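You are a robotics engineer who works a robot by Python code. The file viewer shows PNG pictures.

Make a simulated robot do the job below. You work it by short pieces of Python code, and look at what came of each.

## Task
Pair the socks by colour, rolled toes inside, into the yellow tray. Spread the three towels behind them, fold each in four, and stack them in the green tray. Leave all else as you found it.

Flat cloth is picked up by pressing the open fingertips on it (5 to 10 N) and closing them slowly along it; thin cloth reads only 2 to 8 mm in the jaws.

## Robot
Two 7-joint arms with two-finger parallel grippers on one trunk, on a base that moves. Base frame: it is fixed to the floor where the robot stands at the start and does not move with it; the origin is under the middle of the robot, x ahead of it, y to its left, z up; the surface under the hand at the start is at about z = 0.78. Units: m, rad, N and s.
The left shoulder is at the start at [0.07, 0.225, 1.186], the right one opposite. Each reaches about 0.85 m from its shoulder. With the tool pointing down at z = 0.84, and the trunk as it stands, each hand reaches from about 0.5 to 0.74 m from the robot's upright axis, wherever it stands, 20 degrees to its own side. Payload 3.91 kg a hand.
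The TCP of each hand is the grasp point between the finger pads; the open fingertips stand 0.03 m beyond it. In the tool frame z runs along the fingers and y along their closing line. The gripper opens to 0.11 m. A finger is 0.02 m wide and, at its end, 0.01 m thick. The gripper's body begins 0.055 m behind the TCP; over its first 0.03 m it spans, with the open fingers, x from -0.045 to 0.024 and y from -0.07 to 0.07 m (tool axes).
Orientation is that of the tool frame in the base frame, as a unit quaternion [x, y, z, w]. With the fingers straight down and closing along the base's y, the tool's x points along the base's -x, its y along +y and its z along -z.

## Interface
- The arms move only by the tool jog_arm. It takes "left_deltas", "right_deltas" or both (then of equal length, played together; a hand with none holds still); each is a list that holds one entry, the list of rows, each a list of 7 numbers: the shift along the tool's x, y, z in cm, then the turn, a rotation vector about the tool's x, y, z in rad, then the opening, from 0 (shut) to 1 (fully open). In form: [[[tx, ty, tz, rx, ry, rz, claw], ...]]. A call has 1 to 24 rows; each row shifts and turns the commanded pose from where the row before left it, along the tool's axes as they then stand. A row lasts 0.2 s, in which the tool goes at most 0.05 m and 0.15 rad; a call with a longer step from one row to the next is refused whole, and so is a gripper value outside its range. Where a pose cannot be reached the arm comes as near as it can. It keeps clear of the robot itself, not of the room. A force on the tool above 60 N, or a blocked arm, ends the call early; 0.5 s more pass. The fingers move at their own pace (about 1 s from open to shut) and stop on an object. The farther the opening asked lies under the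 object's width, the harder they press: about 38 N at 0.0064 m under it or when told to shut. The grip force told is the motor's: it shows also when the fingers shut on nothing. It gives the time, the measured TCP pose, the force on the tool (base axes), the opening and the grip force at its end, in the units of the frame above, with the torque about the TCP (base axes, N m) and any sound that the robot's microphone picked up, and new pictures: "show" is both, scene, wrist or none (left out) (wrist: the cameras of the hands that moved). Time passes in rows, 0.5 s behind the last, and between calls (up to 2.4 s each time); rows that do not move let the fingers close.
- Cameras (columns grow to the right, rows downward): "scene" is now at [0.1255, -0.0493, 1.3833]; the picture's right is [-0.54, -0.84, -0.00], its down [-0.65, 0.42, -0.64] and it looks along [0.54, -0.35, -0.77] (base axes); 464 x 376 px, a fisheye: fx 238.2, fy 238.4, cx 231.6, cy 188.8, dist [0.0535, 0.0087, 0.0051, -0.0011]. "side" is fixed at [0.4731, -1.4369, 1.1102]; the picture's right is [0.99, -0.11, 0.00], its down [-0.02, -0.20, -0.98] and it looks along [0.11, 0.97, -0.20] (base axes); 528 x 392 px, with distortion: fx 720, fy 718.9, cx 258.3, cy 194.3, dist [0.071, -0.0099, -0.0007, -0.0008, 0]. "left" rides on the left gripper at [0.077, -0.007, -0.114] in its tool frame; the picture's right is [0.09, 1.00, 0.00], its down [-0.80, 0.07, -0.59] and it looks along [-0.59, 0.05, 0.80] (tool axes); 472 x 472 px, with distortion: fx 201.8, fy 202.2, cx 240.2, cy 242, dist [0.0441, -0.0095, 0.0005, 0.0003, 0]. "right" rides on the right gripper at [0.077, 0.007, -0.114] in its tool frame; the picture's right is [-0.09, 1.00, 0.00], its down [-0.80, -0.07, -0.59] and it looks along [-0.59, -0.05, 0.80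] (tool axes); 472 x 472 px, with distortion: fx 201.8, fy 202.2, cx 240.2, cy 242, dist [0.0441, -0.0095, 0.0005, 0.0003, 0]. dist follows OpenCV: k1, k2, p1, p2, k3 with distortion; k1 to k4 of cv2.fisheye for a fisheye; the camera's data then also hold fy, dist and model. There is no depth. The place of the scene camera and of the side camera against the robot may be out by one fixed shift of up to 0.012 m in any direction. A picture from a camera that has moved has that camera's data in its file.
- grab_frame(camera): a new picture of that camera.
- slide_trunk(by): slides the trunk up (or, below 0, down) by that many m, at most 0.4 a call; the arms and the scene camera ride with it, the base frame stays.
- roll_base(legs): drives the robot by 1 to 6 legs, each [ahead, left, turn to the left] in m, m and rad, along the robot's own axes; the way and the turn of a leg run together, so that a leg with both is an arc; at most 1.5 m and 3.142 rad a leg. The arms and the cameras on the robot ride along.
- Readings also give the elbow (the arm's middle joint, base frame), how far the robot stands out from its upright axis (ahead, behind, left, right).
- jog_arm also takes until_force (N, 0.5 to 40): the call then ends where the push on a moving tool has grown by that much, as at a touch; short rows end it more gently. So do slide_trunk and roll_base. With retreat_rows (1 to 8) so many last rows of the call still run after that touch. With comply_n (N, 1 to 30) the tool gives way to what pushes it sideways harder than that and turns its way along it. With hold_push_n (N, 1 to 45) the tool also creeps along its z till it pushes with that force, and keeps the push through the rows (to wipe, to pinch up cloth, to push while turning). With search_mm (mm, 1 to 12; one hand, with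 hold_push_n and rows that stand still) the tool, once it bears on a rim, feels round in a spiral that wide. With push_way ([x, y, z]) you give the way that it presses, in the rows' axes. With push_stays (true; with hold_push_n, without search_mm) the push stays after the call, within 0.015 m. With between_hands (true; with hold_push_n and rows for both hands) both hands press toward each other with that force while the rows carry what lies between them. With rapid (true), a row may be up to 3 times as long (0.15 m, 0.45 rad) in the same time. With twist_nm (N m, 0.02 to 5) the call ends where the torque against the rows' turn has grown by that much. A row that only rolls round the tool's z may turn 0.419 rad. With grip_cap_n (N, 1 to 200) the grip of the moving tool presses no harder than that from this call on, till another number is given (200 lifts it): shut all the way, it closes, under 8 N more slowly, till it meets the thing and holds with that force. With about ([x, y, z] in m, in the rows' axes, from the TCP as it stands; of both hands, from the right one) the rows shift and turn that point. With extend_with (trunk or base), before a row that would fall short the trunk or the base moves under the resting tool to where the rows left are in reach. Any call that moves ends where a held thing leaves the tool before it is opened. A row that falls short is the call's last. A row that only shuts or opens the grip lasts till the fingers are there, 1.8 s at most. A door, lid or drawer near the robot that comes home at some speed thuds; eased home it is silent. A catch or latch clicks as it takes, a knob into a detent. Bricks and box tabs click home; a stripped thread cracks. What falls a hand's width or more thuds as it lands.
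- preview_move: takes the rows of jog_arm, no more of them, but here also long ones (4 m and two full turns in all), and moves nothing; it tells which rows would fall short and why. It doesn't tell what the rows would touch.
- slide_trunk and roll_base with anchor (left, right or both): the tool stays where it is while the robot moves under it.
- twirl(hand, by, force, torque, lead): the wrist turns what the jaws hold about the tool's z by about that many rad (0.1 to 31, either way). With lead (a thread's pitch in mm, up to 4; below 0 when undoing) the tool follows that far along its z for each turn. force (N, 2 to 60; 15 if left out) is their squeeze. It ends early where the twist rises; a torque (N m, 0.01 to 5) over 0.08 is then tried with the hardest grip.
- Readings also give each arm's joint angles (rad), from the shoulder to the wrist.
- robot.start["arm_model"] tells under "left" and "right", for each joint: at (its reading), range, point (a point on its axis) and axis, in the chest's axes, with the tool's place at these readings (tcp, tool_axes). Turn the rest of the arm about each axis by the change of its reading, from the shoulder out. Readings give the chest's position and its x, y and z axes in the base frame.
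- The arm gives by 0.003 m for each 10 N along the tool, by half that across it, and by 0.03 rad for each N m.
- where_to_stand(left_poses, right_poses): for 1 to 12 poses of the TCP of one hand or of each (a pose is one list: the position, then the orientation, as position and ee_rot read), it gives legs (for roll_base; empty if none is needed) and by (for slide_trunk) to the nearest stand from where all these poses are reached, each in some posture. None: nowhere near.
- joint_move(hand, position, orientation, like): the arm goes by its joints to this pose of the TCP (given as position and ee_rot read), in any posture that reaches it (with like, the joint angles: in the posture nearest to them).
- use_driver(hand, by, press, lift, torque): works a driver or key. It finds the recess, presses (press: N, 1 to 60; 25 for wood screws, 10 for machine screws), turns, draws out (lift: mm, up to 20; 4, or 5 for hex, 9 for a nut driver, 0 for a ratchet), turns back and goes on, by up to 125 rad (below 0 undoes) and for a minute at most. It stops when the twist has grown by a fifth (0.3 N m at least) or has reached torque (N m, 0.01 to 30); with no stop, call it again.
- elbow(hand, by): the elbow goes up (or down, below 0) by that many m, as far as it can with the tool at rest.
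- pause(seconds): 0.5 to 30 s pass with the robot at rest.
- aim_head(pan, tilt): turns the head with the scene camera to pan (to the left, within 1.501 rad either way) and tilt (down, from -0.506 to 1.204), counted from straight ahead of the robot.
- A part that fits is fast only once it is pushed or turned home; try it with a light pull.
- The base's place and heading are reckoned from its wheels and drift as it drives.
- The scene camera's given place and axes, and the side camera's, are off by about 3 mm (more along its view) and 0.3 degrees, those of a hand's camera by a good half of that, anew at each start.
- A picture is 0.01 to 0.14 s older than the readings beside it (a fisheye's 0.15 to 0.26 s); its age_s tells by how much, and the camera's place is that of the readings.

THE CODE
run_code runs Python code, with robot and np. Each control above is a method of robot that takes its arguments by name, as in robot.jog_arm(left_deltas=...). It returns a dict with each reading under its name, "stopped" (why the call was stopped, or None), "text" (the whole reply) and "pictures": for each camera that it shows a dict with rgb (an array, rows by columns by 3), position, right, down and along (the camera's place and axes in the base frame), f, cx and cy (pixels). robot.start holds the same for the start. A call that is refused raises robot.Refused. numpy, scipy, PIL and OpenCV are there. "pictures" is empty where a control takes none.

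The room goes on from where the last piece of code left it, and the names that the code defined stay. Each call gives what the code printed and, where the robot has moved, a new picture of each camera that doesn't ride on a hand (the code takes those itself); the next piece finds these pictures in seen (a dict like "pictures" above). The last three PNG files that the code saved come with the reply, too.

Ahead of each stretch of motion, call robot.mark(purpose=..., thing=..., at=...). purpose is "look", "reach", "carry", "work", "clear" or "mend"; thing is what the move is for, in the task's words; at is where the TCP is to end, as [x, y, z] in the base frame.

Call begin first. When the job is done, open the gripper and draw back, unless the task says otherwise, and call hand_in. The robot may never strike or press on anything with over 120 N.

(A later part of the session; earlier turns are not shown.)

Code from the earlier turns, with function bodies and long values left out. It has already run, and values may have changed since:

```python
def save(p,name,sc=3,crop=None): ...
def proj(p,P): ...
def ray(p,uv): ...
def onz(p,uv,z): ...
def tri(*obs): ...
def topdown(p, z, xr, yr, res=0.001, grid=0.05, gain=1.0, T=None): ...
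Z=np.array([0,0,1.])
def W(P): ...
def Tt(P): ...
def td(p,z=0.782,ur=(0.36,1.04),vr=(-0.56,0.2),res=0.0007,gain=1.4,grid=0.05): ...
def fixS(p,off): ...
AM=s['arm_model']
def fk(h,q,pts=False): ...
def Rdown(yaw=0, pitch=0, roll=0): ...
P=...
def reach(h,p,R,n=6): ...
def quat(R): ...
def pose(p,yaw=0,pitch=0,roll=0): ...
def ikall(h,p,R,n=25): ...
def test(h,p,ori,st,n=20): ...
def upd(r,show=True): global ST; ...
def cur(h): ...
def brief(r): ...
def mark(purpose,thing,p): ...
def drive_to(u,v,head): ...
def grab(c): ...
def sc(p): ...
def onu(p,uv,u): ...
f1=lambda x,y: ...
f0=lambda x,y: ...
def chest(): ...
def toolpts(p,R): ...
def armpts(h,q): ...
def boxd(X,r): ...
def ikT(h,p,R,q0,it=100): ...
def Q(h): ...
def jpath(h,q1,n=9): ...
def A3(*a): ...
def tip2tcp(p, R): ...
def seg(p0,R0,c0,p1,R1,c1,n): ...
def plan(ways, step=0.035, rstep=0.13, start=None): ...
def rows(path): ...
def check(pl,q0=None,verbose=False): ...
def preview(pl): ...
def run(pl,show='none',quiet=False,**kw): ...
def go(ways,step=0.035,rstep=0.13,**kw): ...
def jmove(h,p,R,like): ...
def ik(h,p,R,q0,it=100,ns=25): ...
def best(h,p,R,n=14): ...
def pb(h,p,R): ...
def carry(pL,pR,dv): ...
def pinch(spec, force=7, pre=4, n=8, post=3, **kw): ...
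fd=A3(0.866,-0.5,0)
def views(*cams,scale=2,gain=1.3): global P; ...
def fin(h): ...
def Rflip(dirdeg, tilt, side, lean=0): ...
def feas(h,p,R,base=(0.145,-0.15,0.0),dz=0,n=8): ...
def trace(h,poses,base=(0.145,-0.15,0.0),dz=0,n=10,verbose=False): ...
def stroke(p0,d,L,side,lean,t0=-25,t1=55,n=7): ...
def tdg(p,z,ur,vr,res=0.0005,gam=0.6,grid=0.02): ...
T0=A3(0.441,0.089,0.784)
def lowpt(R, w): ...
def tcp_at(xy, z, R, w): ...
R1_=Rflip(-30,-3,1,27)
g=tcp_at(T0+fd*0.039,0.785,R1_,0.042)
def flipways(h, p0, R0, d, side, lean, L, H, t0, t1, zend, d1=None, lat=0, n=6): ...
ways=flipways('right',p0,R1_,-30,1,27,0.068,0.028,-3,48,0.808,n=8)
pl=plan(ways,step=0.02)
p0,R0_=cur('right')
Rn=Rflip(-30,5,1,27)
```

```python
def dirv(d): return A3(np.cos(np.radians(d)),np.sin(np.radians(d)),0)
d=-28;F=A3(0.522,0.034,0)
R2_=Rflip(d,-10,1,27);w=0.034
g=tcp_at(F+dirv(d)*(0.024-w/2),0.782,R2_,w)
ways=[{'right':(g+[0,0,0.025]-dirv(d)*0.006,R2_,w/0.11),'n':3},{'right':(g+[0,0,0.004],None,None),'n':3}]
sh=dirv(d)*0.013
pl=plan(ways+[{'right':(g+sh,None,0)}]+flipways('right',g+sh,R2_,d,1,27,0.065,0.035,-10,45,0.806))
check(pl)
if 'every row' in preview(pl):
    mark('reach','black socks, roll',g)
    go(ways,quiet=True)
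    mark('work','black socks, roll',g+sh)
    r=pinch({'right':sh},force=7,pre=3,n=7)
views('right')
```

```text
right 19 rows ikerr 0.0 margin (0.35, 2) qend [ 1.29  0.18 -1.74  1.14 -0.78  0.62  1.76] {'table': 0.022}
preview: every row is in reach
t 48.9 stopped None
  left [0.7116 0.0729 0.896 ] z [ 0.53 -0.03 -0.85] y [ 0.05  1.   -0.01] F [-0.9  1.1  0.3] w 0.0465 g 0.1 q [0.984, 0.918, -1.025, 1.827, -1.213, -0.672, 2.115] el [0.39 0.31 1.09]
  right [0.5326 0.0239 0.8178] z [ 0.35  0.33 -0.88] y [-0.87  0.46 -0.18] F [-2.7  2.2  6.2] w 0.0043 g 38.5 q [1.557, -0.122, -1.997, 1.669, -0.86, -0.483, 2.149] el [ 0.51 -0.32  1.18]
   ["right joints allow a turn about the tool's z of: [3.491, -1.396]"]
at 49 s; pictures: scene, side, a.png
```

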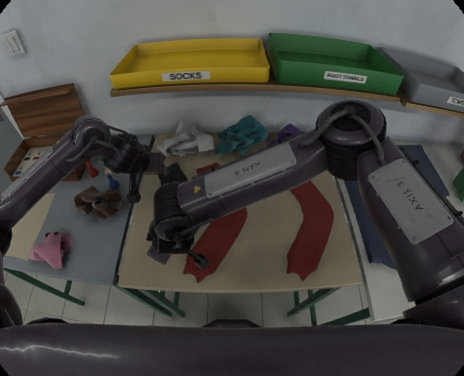

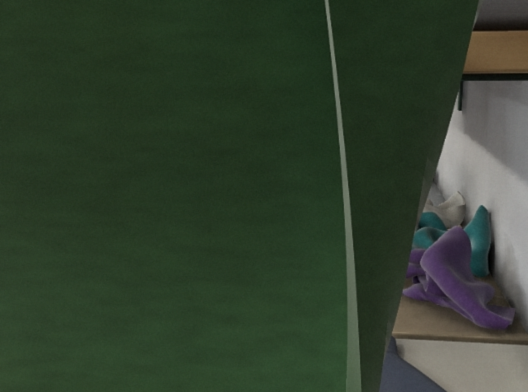

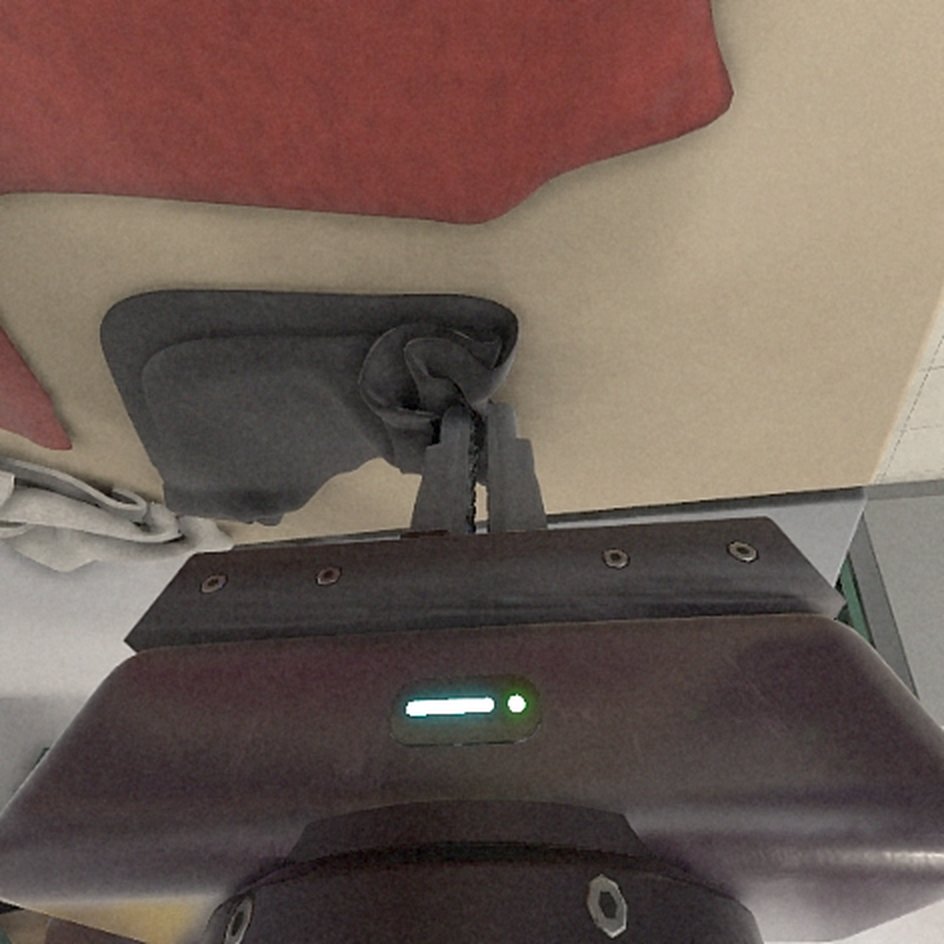

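```python
p0,_=cur('right')
ways=flipways('right',p0,R2_,d,1,27,0.07,0.036,-10,48,0.808,d1=-24,n=8)
pl=plan(ways,step=0.02);check(pl)
mark('work','black socks, roll',ways[-1]['right'][0])
if 'every row' in preview(pl): r=run(pl)
views('right','scene')
```

```text
right 9 rows ikerr 0.0 margin (0.44, 2) qend [ 1.34  0.09 -1.85  0.99 -0.75  0.82  1.74] {'table': 0.019}
preview: every row is in reach
t 51.2 stopped None
  left [0.712  0.0731 0.8959] z [ 0.53 -0.03 -0.85] y [ 0.05  1.   -0.01] F [-0.3  2.4 -0.3] w 0.0465 g 0.0 q [0.99, 0.92, -1.019, 1.834, -1.227, -0.668, 2.124] el [0.39 0.31 1.08]
  right [ 0.6194 -0.0182  0.8225] z [-0.42  0.68 -0.59] y [-0.61  0.27  0.75] F [1.  1.1 3.8] w 0.0037 g 37.7 q [1.351, 0.093, -1.873, 1.011, -0.712, 0.82, 1.778] el [ 0.51 -0.38  1.11]
   ["right joints allow a turn about the tool's z of: [1.92, -5.585]"]
at 51 s; pictures: scene, side, a.png, b.png
```

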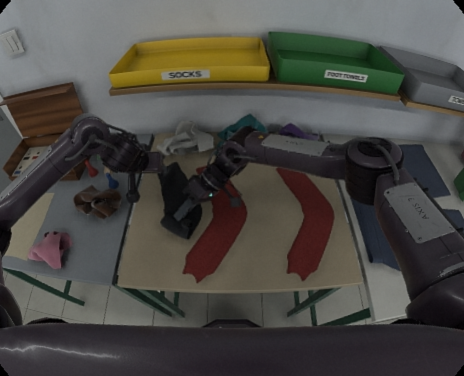

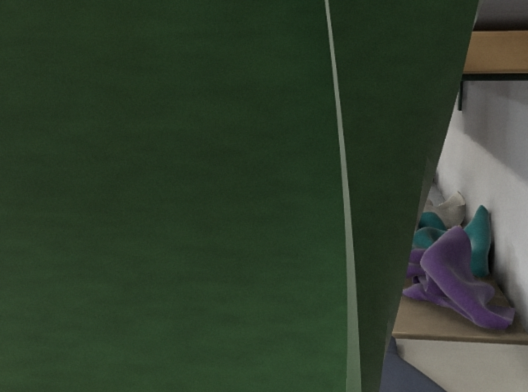

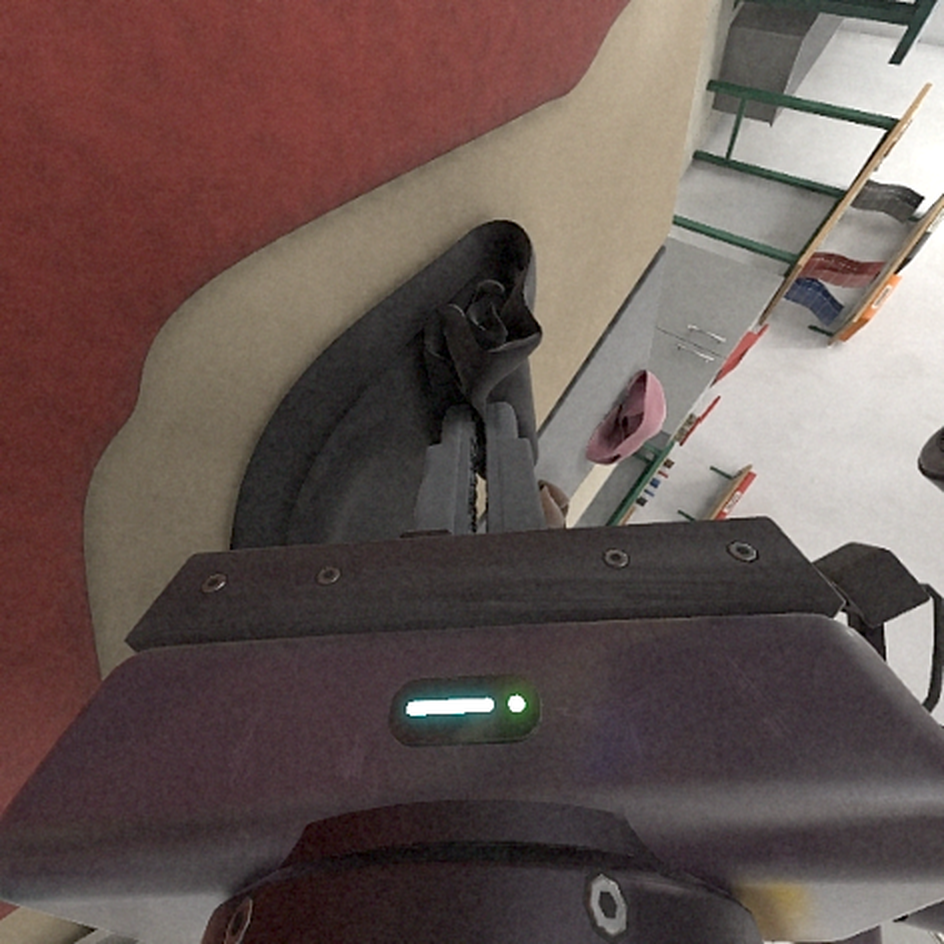

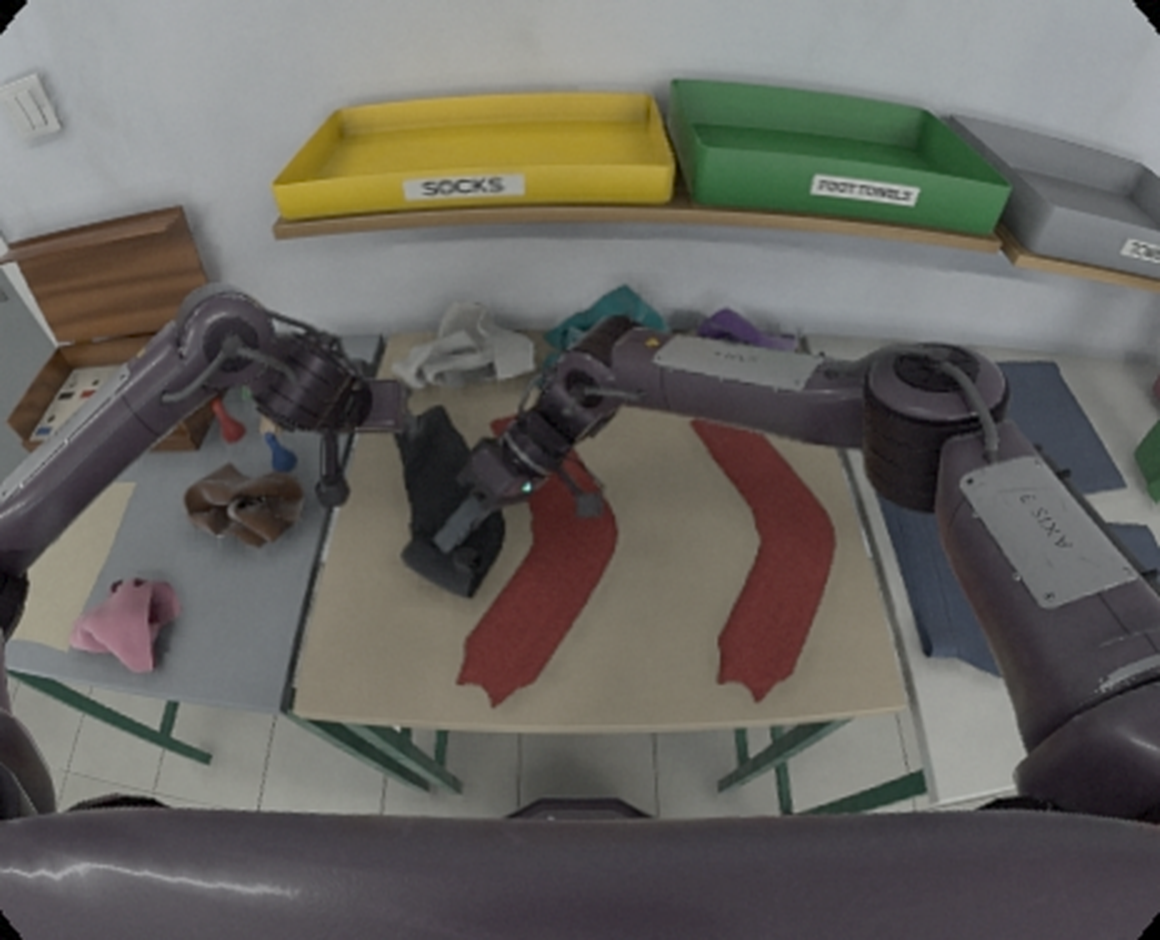

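```python
def release(h,nxt,down=0.005,op=0.18,back=0.035):
    p0,R0_=cur(h)
    return go([{h:(p0+[0,0,-down],None,None),'n':2},{h:(None,None,op),'n':3},{h:(p0-back*R0_[:,2]+[0,0,0.003],None,op+0.04),'n':3},{h:nxt}])
Rn=Rflip(-22,0,1,27);nx=tcp_at([0.575,0.005],0.845,Rn,0.05)
mark('clear','black socks, roll',nx)
r=release('right',(nx,Rn,0.45))
views('right','scene')
tdg(P['right'],0.79,(0.50,0.76),(-0.1,0.14),res=0.0003).save('c.png')
```

```text
t 54.7 stopped None
  left [0.7119 0.0732 0.8959] z [ 0.53 -0.03 -0.85] y [ 0.05  1.   -0.01] F [-1.9  2.3 -0.8] w 0.0465 g 0.2 q [0.983, 0.918, -1.023, 1.829, -1.213, -0.672, 2.115] el [0.39 0.31 1.09]
  right [0.5728 0.0014 0.877 ] z [ 0.17  0.42 -0.89] y [-0.93  0.38 -0.  ] F [1.  1.3 0.6] w 0.0493 g 0.1 q [1.663, 0.093, -1.904, 1.696, -0.803, -0.14, 1.96] el [ 0.51 -0.38  1.21]
   ["right joints allow a turn about the tool's z of: [1.571, -2.967]"]
at 55 s; pictures: scene, side, a.png, b.png, c.png
```

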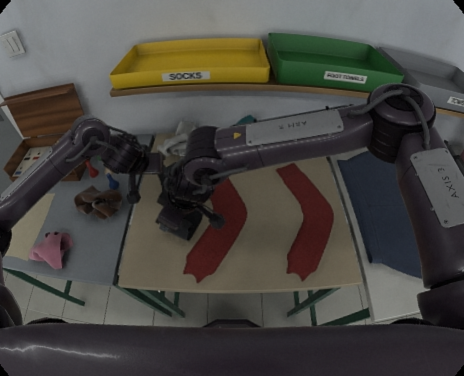

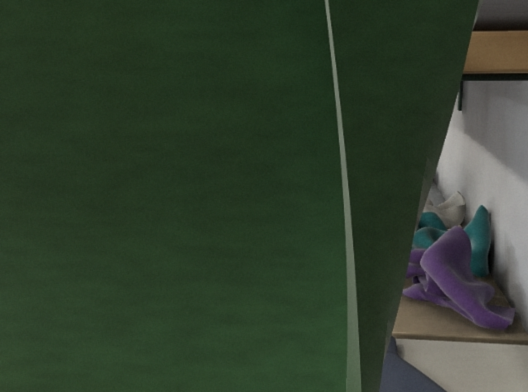

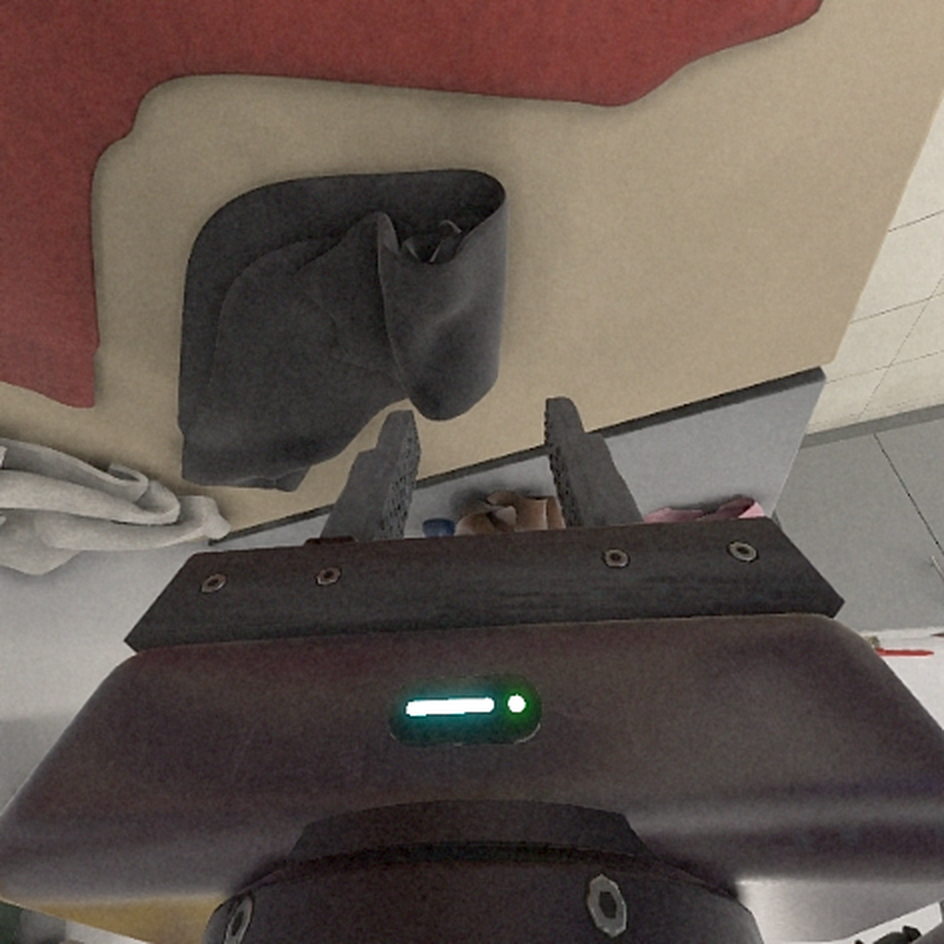

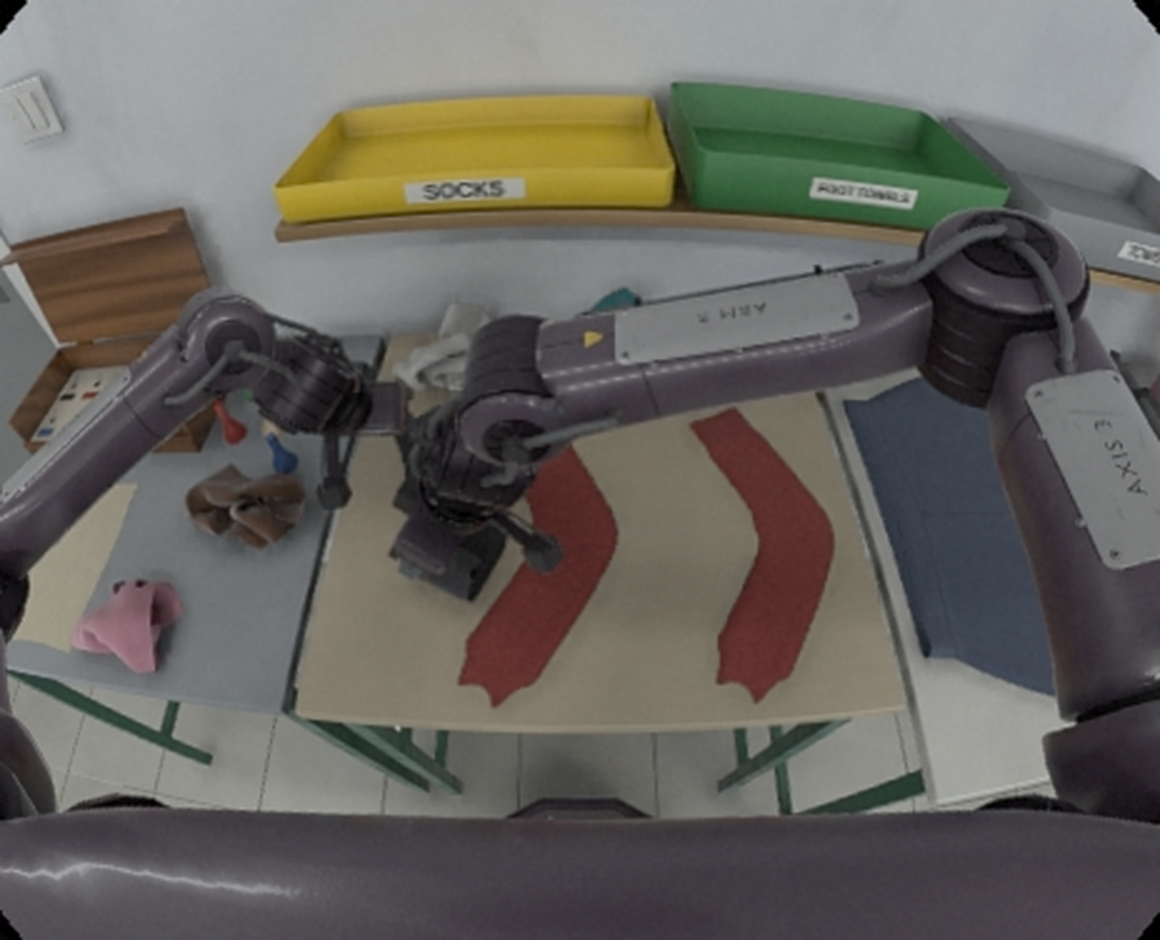

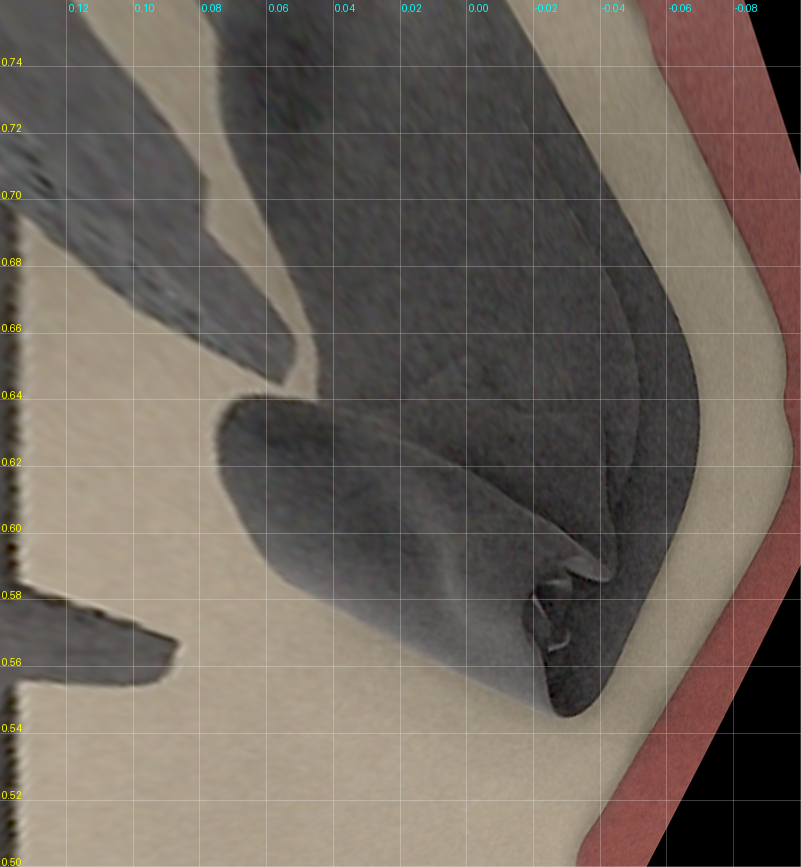

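```python
def enh(p,name,crop,sc_=6,lo=None,hi=None,gam=0.8):
    a=p['rgb'][crop[1]:crop[3],crop[0]:crop[2]].astype(float)
    lo=np.percentile(a,0.5) if lo is None else lo;hi=np.percentile(a,99) if hi is None else hi
    a=(np.clip((a-lo)/(hi-lo),0,1)**gam*255).astype(np.uint8);save(a,name,sc_)
fr=[grab('right') for _ in range(6)];av=dict(fr[0]);av['rgb']=np.mean([f['rgb'] for f in fr],0)
enh(av,'a.png',(80,75,270,255),6,10,70)
```

```text
at 55 s; pictures: a.png
```

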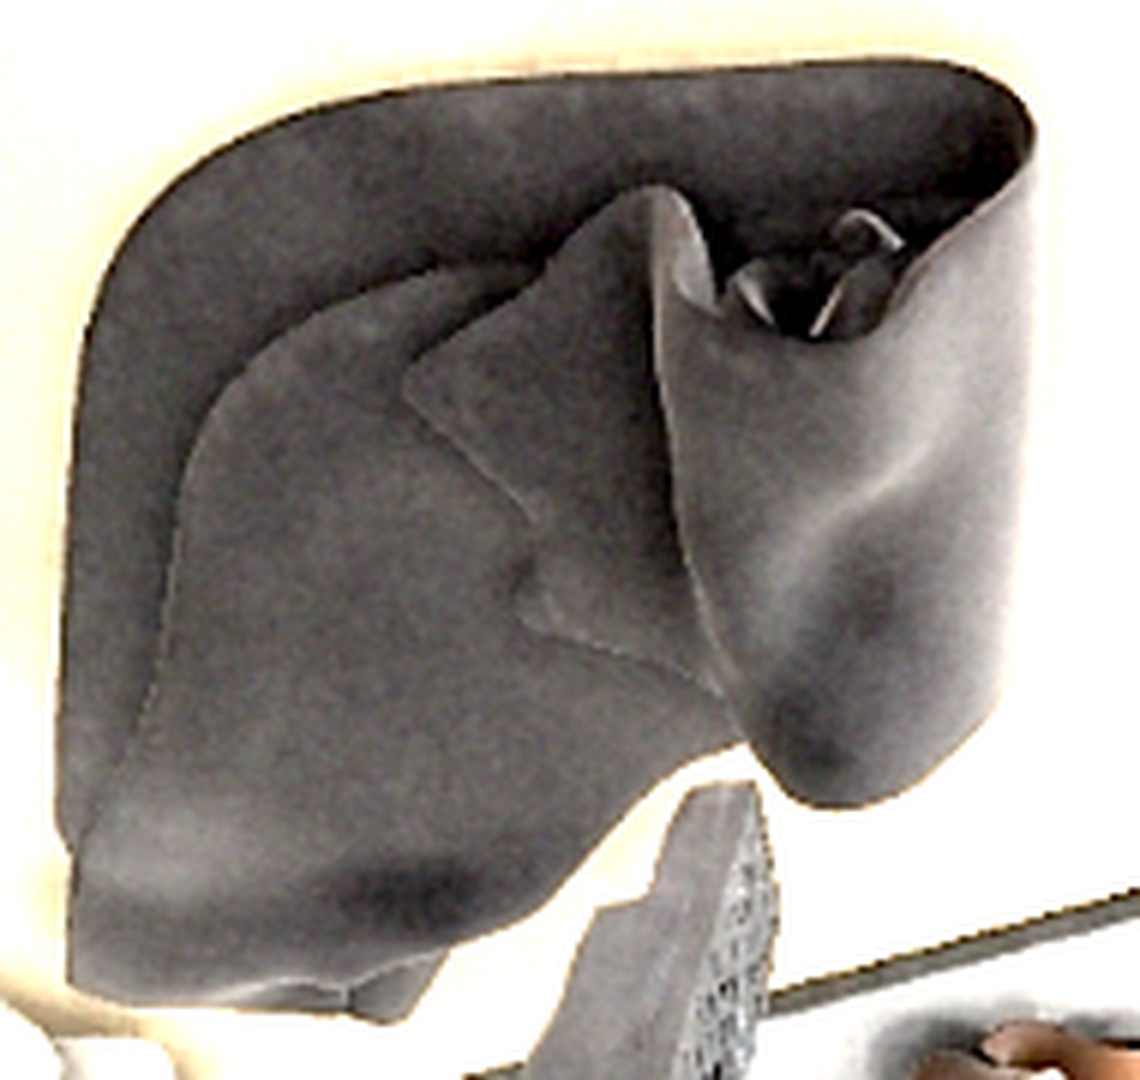

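```python
d=-25;R3_=Rflip(d,14,1,27);w=0.036
g=tcp_at([0.607,0.0],0.7905,R3_,w)
ways=[{'right':(g+[0,0,0.03],R3_,w/0.11),'n':3},{'right':(g,None,None),'n':3},{'right':(g+[0,0,-0.003],None,0),'n':5},{'n':2}]
top=g-dirv(d)*0.032+[0,0,0.058]
ways2=[{'right':(g-dirv(d)*0.012+[0,0,0.03],None,None),'n':2},{'right':(top,Rflip(d,5,1,27),None),'n':3}]
pl=plan(ways+ways2);check(pl)
mark('mend','black socks, toe',top)
if 'every row' in preview(pl): r=run(pl)
def avg(c,n=5):
    fr=[grab(c) for _ in range(n)];av=dict(fr[0]);av['rgb']=np.mean([f['rgb'] for f in fr],0)
    return sc(av) if c=='scene' else av
av=avg('right');enh(av,'a.png',(80,50,320,260),4.5,10,90)
```

```text
right 18 rows ikerr 0.0 margin (0.53, 5) qend [ 1.51  0.15 -1.72  1.62 -0.94 -0.14  1.88] {}
preview: every row is in reach
t 61.1 stopped None
  left [0.7121 0.0726 0.8958] z [ 0.53 -0.03 -0.85] y [ 0.05  1.   -0.01] F [-0.7  2.2 -0.3] w 0.0465 g 0.0 q [0.984, 0.92, -1.023, 1.829, -1.216, -0.67, 2.119] el [0.39 0.31 1.09]
  right [0.5823 0.0054 0.8852] z [ 0.12  0.44 -0.89] y [-0.9   0.42  0.09] F [ 0.8  1.  -0.9] w 0.0034 g 38.0 q [1.648, 0.108, -1.866, 1.646, -0.813, -0.059, 1.99] el [ 0.51 -0.39  1.2 ]
   ["right joints allow a turn about the tool's z of: [1.396, -3.316]"]
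at 61 s; pictures: scene, side, a.png
```

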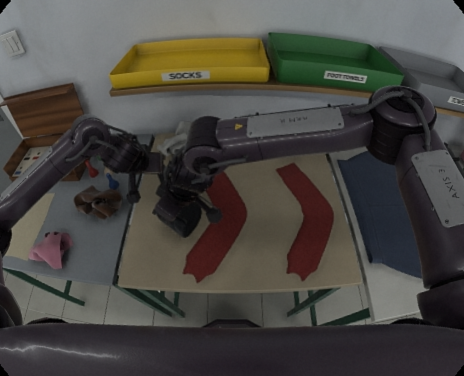

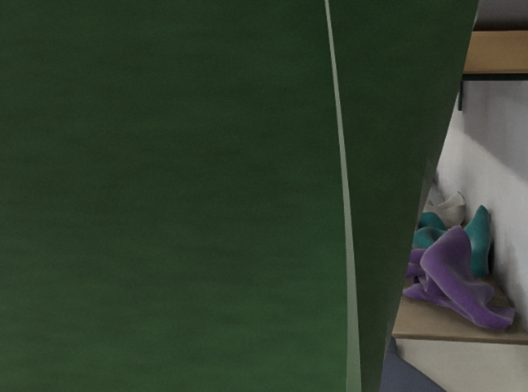

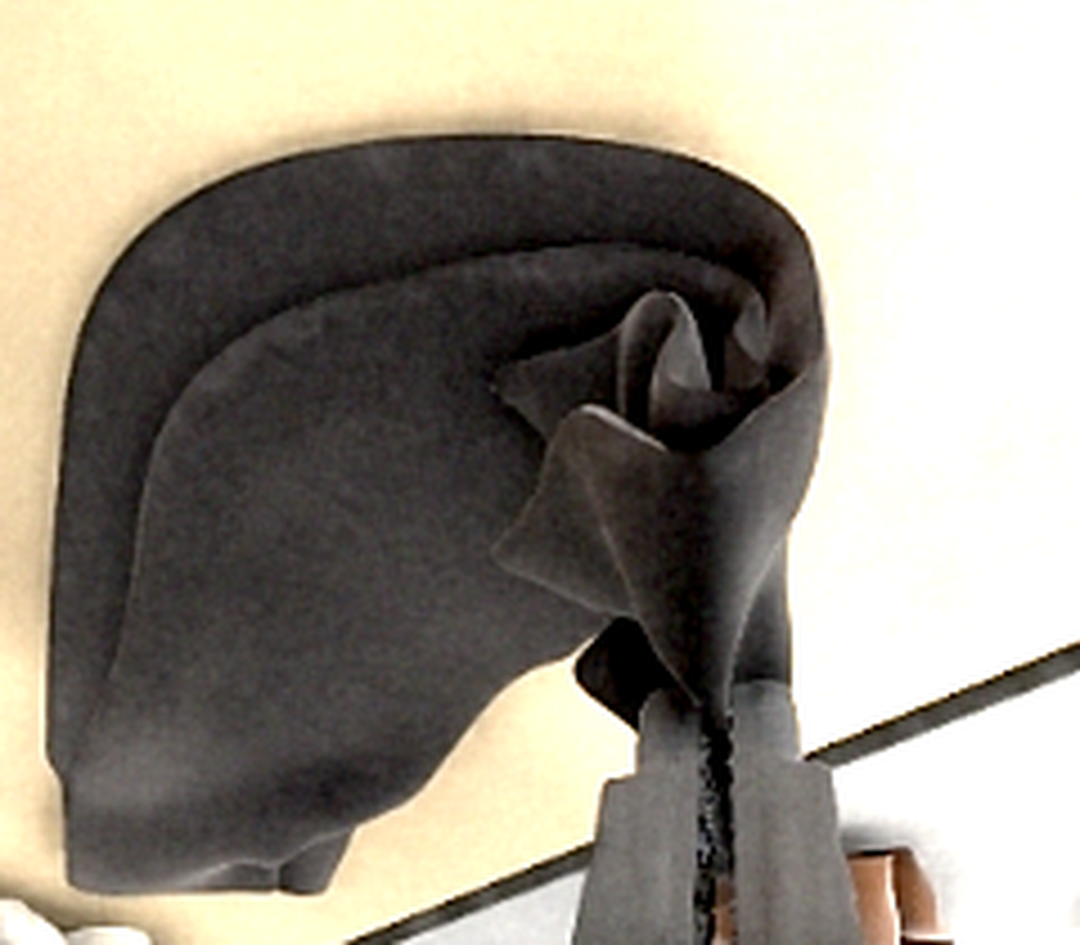

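```python
print(Tt(onz(av,[[190,134.4],[190,172]],0.787)).round(3),Tt(onz(av,[[190,134.4],[190,172]],0.80)).round(3))
p0,_=cur('right');tip0=fin('right');print(tip0)
ways=[]
for dx,z,t,dd_ in ((0.02,0.855,15,-24),(0.038,0.842,26,-22),(0.05,0.825,36,-20),(0.052,0.808,44,-20)):
    R=Rflip(dd_,t,1,27);tip=A3(tip0[0],tip0[1],0)+dirv(-24)*dx+Z*z;ways.append({'right':(tip-0.03*R[:,2],R,None)})
pl=plan(ways,step=0.015);check(pl)
mark('work','black socks, roll',ways[-1]['right'][0])
if 'every row' in preview(pl): r=run(pl)
av=avg('right');enh(av,'a.png',(80,50,320,280),4.5,10,90)
```

```text
[[ 0.606 -0.016  0.787]
 [ 0.634  0.015  0.787]] [[ 0.6   -0.023  0.8  ]
 [ 0.626  0.006  0.8  ]]
[0.58595524 0.01870395 0.85854288]
right 8 rows ikerr 0.0 margin (0.39, 2) qend [ 1.41 -0.01 -2.    0.84 -0.69  0.96  1.73] {'shelf': 0.027, 'table': 0.026, 'yfront': 0.046}
preview: every row is in reach
t 64.2 stopped None
  left [0.712  0.0729 0.8959] z [ 0.53 -0.03 -0.85] y [ 0.05  1.   -0.01] F [-1.3  2.4 -0.3] w 0.0465 g 0.0 q [0.984, 0.92, -1.021, 1.833, -1.216, -0.67, 2.119] el [0.39 0.31 1.09]
  right [ 0.6469 -0.0209  0.8277] z [-0.43  0.64 -0.64] y [-0.68  0.24  0.69] F [1.5 0.3 2.1] w 0.0034 g 37.9 q [1.395, -0.023, -1.944, 0.819, -0.775, 0.927, 1.655] el [ 0.51 -0.35  1.13]
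   ["right joints allow a turn about the tool's z of: [1.92, -5.585]"]
at 64 s; pictures: scene, side, a.png
```

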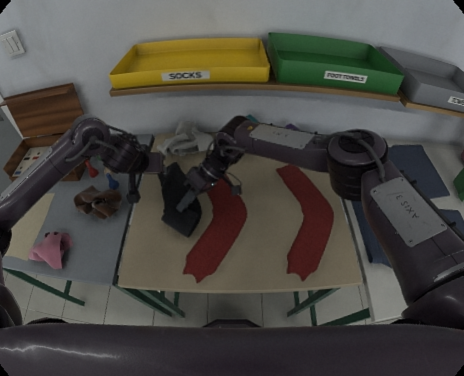

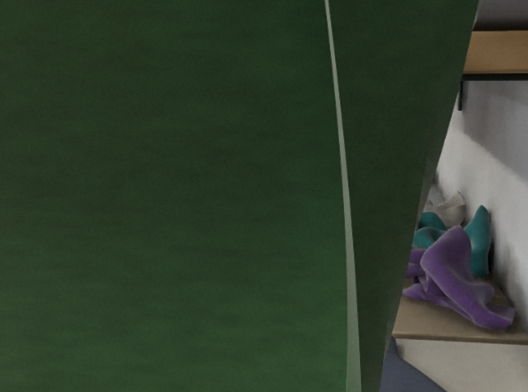

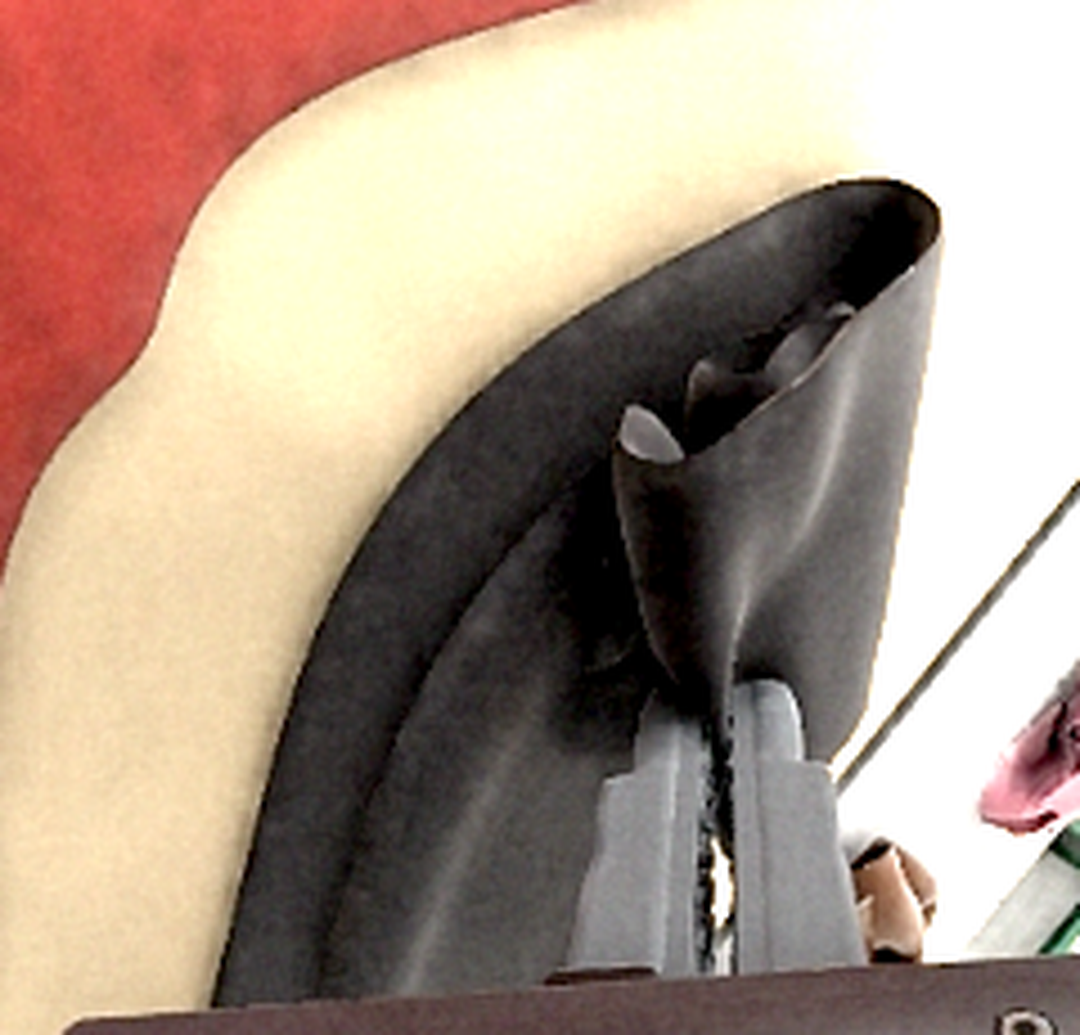

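```python
p0,R0_=cur('right')
RRc=Rdown(15,32)
Rn=Rflip(-22,-5,-1,25);nx=tcp_at([0.585,0.015],0.855,Rn,0.05)
ways=[{'right':(p0+[-0.004,0,-0.006],None,None),'n':2},{'right':(None,None,0.18),'n':3},{'right':(p0-0.035*R0_[:,2]+[0,0,0.003],None,0.22),'n':3},
 {'right':([0.62,-0.17,0.90],Rdown(60,30),0.3),'left':([0.66,0.07,0.90],Rdown(-45,28),0.42)},
 {'right':([0.68,-0.35,0.90],RRc,0.4),'left':(nx,Rn,0.45)}]
pl=plan(ways,step=0.04);check(pl)
mark('reach','black socks, roll',nx)
if 'every row' in preview(pl): r=run(pl)
views('scene','left')
av=avg('left');tdg(av,0.79,(0.50,0.76),(-0.1,0.14),res=0.0003).save('c.png')
```

```text
left 25 rows ikerr 0.0 margin (0.39, 5) qend [ 1.67  0.98 -1.88  1.89 -1.04  0.32  0.54] {}
right 25 rows ikerr 0.0 margin (0.39, 2) qend [ 1.33  1.07 -1.49  1.97 -1.   -0.45  2.04] {'shelf': 0.011, 'table': 0.02, 'yfront': 0.03, 'gfront': 0.04, 'gleft': 0.039, 'yright': 0.034}
preview: every row is in reach
t 70.9 stopped None
  left [0.5838 0.019  0.8897] z [-0.09 -0.42 -0.9 ] y [ 0.92 -0.38  0.09] F [-0.9  0.8  0. ] w 0.0496 g 0.3 q [1.309, 1.011, -1.414, 1.864, -1.281, 0.204, 0.443] el [0.39 0.32 1.14]
  right [ 0.6796 -0.3505  0.8997] z [ 0.51  0.14 -0.85] y [-0.26  0.97 -0.  ] F [0.  0.4 1.2] w 0.0422 g 0.1 q [1.7, 1.025, -1.93, 1.993, -0.859, -0.38, 2.157] el [ 0.39 -0.62  1.2 ]
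   ["left joints allow a turn about the tool's z of: [3.491, -2.618]", "right joints allow a turn about the tool's z of: [0.873, -5.236]"]
at 71 s; pictures: scene, side, a.png, b.png, c.png
```

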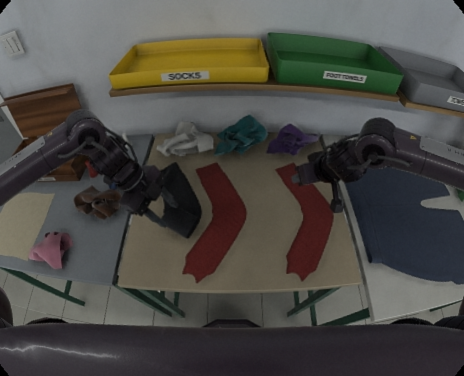

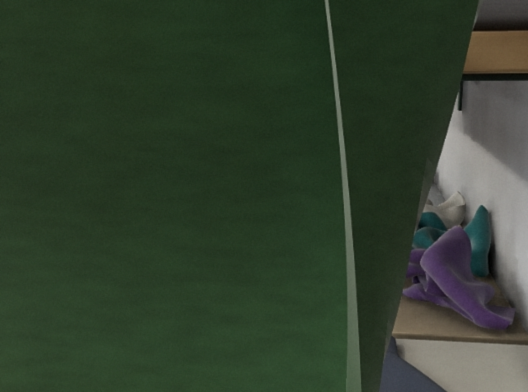

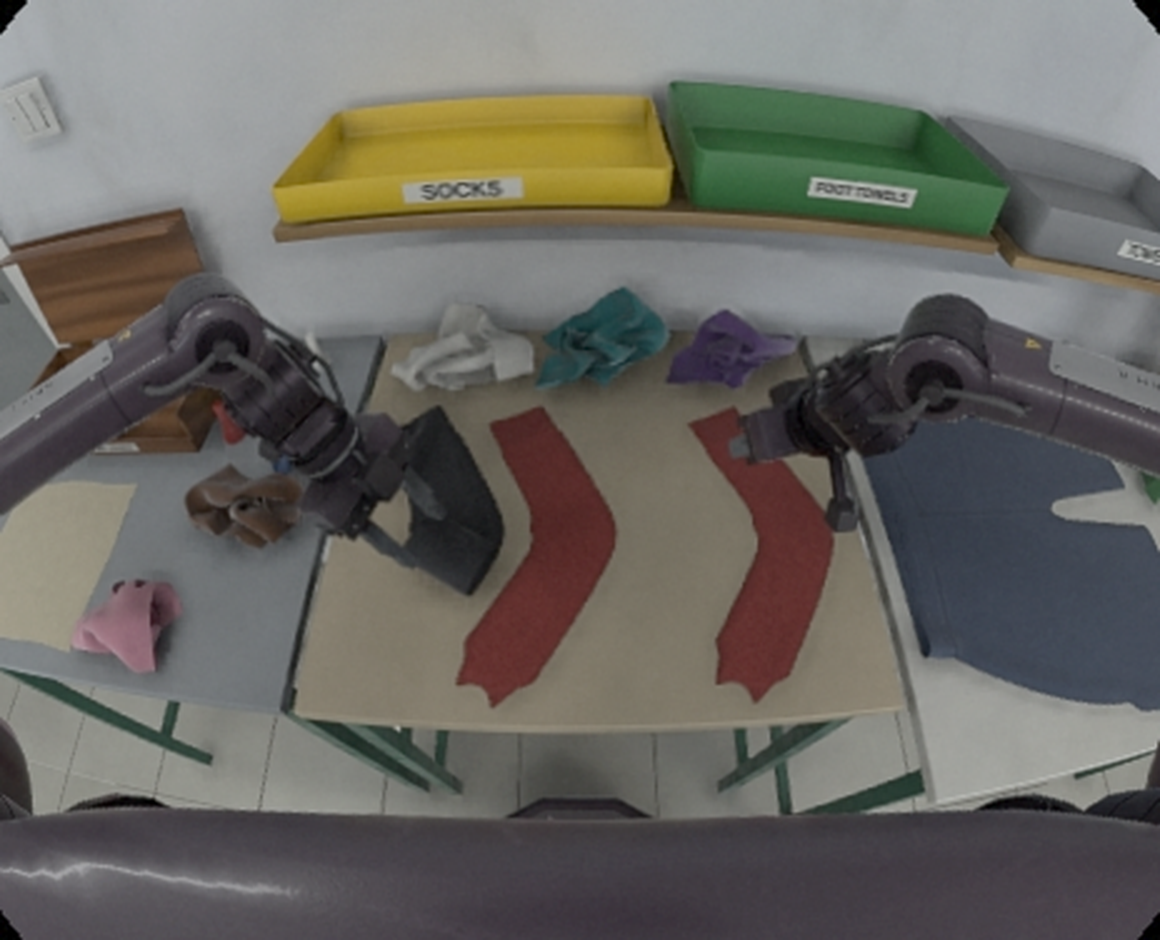

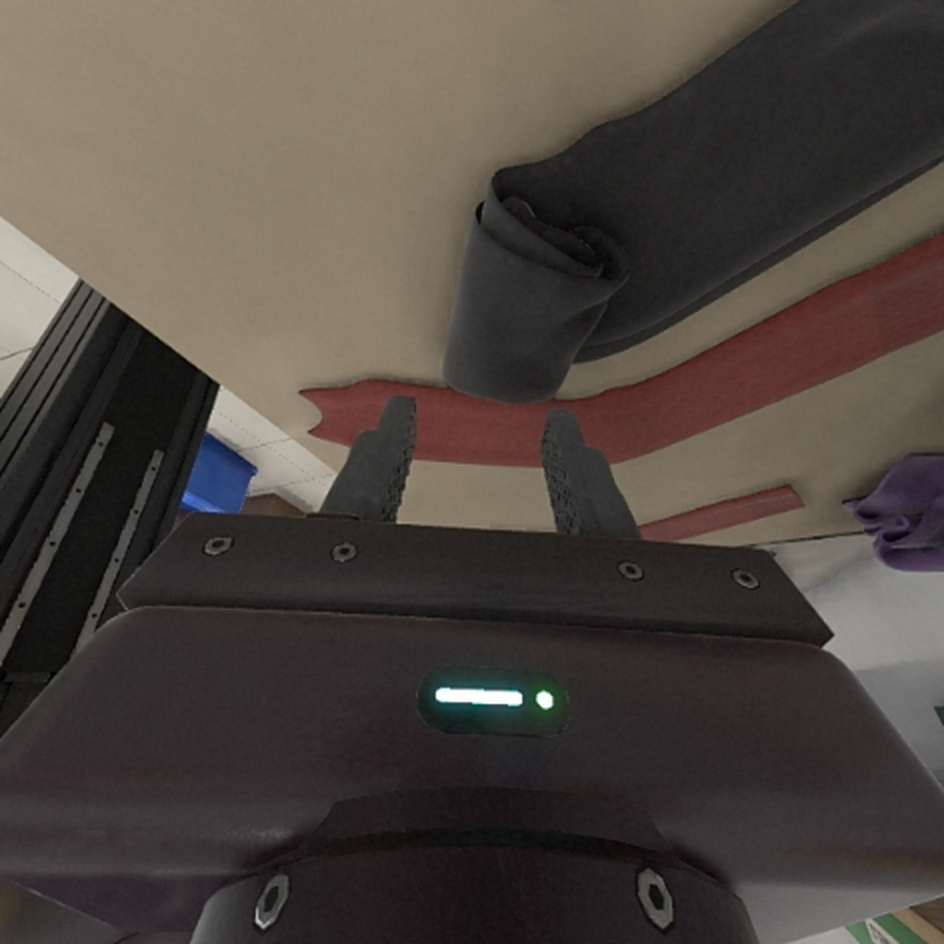

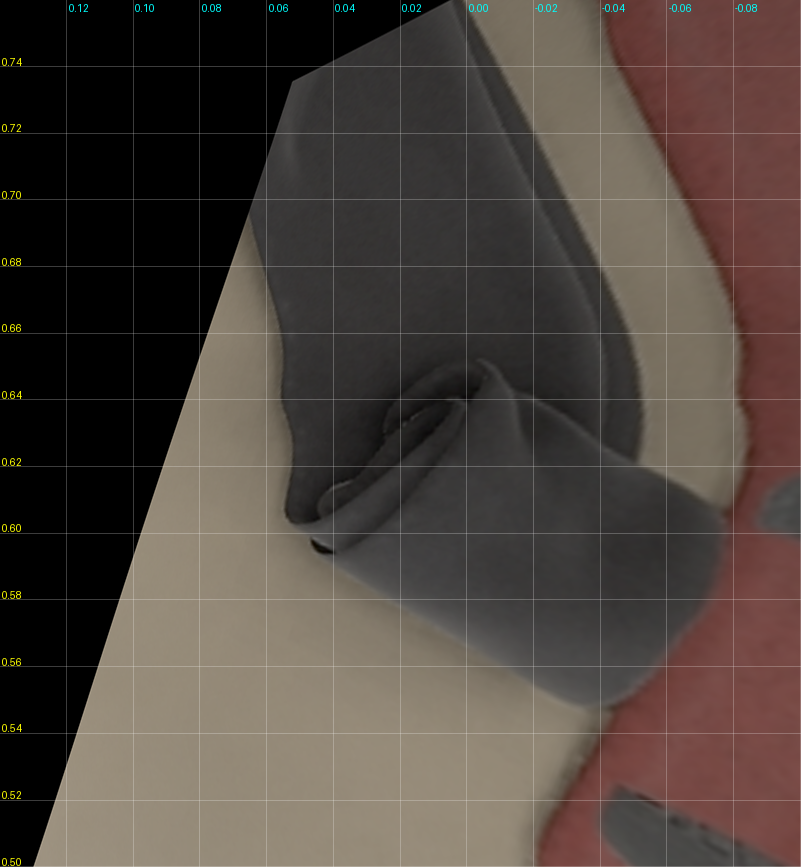

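```python
def check(pl,q0=None,verbose=False,lim=0.02):
    ok=True
    for h,path in pl.items():
        q=Q(h) if not q0 else np.array(q0[h]);rg=np.array(AM[h]['range']);worst={};em=0;mm=(9,0)
        for p,R,c in path[1:]:
            c_,Rc=chest();q,e=ik(h,Rc.T@(p-c_),Rc.T@R,q,60,ns=6);X,r,_,_=armpts(h,q);d=boxd(X,r);em=max(em,e)
            m=np.minimum(q-rg[:,0],rg[:,1]-q);mm=min(mm,(round(float(m.min()),2),int(m.argmin())+1))
            for k in d: worst[k]=min(worst.get(k,9),d[k])
            if verbose: print(p.round(3),q.round(2),round(e,4),min(d,key=d.get),min(d.values()))
        print(h,len(path)-1,'rows ikerr',round(em,4),'margin',mm,'qend',q.round(2),{k:v for k,v in worst.items() if v<0.05})
        if any(v<(0.008 if k=='table' else lim) for k,v in worst.items()): ok=False
    return ok
def safe(pl,lim=0.02):
    a=check(pl,lim=lim);b='every row' in preview(pl)
    if not(a and b): print('NOT RUN')
    return a and b
d=-27;F=A3(0.574,0.005,0)
R3_=Rflip(d,-12,-1,25);w=0.038
g=tcp_at(F+dirv(d)*(0.026-w/2),0.782,R3_,w)
ways=[{'left':(g+[0,0,0.03]-dirv(d)*0.006,R3_,w/0.11),'n':3},{'left':(g+[0,0,0.004],None,None),'n':3}]
sh=dirv(d)*0.013
fw=lambda p:flipways('left',p,R3_,d,-1,25,0.085,0.045,-12,45,0.812,d1=21,lat=0.008,n=9)
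pl=plan(ways+[{'left':(g+sh,None,0)}]+fw(g+sh))
if safe(pl):
    mark('reach','black socks, roll',g)
    go(ways,quiet=True)
    mark('work','black socks, roll',g+sh)
    r=pinch({'left':sh},force=7,pre=3,n=7)
    av=avg('left');enh(av,'a.png',(140,50,400,260),4,10,90)
```

```text
left 25 rows ikerr 0.0001 margin (0.22, 3) qend [ 1.53  0.33 -2.34  0.79 -0.85  1.36  1.27] {'shelf': -0.024, 'table': 0.03, 'yfront': -0.006, 'yleft': 0.008}
preview: every row is in reach
NOT RUN
at 71 s; pictures: scene, side
```

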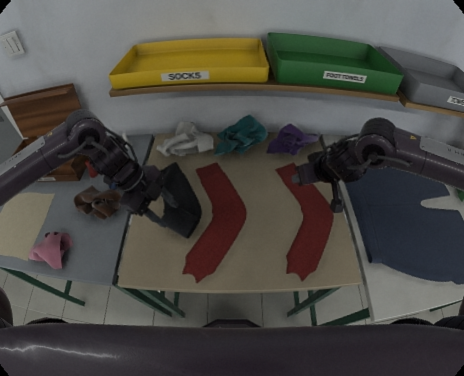

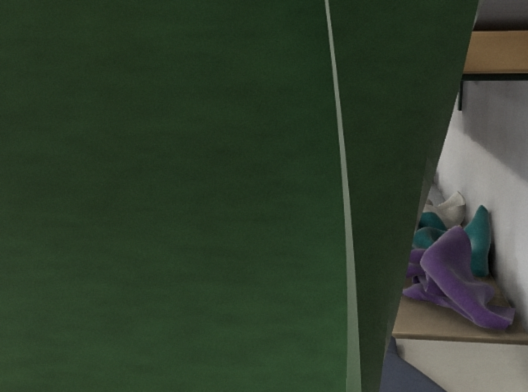

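```python
dr=A3(-0.072,0.016,0.008)
def fw(p): return [{'left':(p+dr,None,None),'n':4}]+flipways('left',p+dr,R3_,d,-1,25,0.085,0.042,-12,45,0.812,d1=21,lat=0.008,n=9)
pl=plan(ways+[{'left':(g+sh,None,0)}]+fw(g+sh))
if safe(pl):
    mark('reach','black socks, roll',g)
    go(ways,quiet=True)
    mark('work','black socks, roll',g+sh)
    r=pinch({'left':sh},force=7,pre=3,n=7)
    av=avg('left');enh(av,'a.png',(140,50,400,260),4,10,90)
```

```text
left 29 rows ikerr 0.0001 margin (0.32, 5) qend [ 1.54  0.63 -2.12  1.22 -1.01  1.04  1.2 ] {'shelf': 0.026, 'table': 0.03, 'yfront': 0.042, 'yleft': 0.042}
preview: every row is in reach
t 75.8 stopped None
  left [0.587  0.0031 0.8189] z [-0.02 -0.46 -0.89] y [ 0.87 -0.44  0.21] F [-2.2  0.6  7.3] w 0.0065 g 23.0 q [1.154, 0.986, -1.468, 1.806, -1.058, 0.086, 0.236] el [0.38 0.32 1.12]
  right [ 0.6792 -0.3505  0.8998] z [ 0.51  0.14 -0.85] y [-0.26  0.97  0.  ] F [-0.7  0.5  0.2] w 0.0422 g 0.1 q [1.7, 1.023, -1.93, 1.99, -0.857, -0.379, 2.157] el [ 0.39 -0.62  1.2 ]
   ["left joints allow a turn about the tool's z of: [3.316, -2.793]"]
at 76 s; pictures: scene, side, a.png
```

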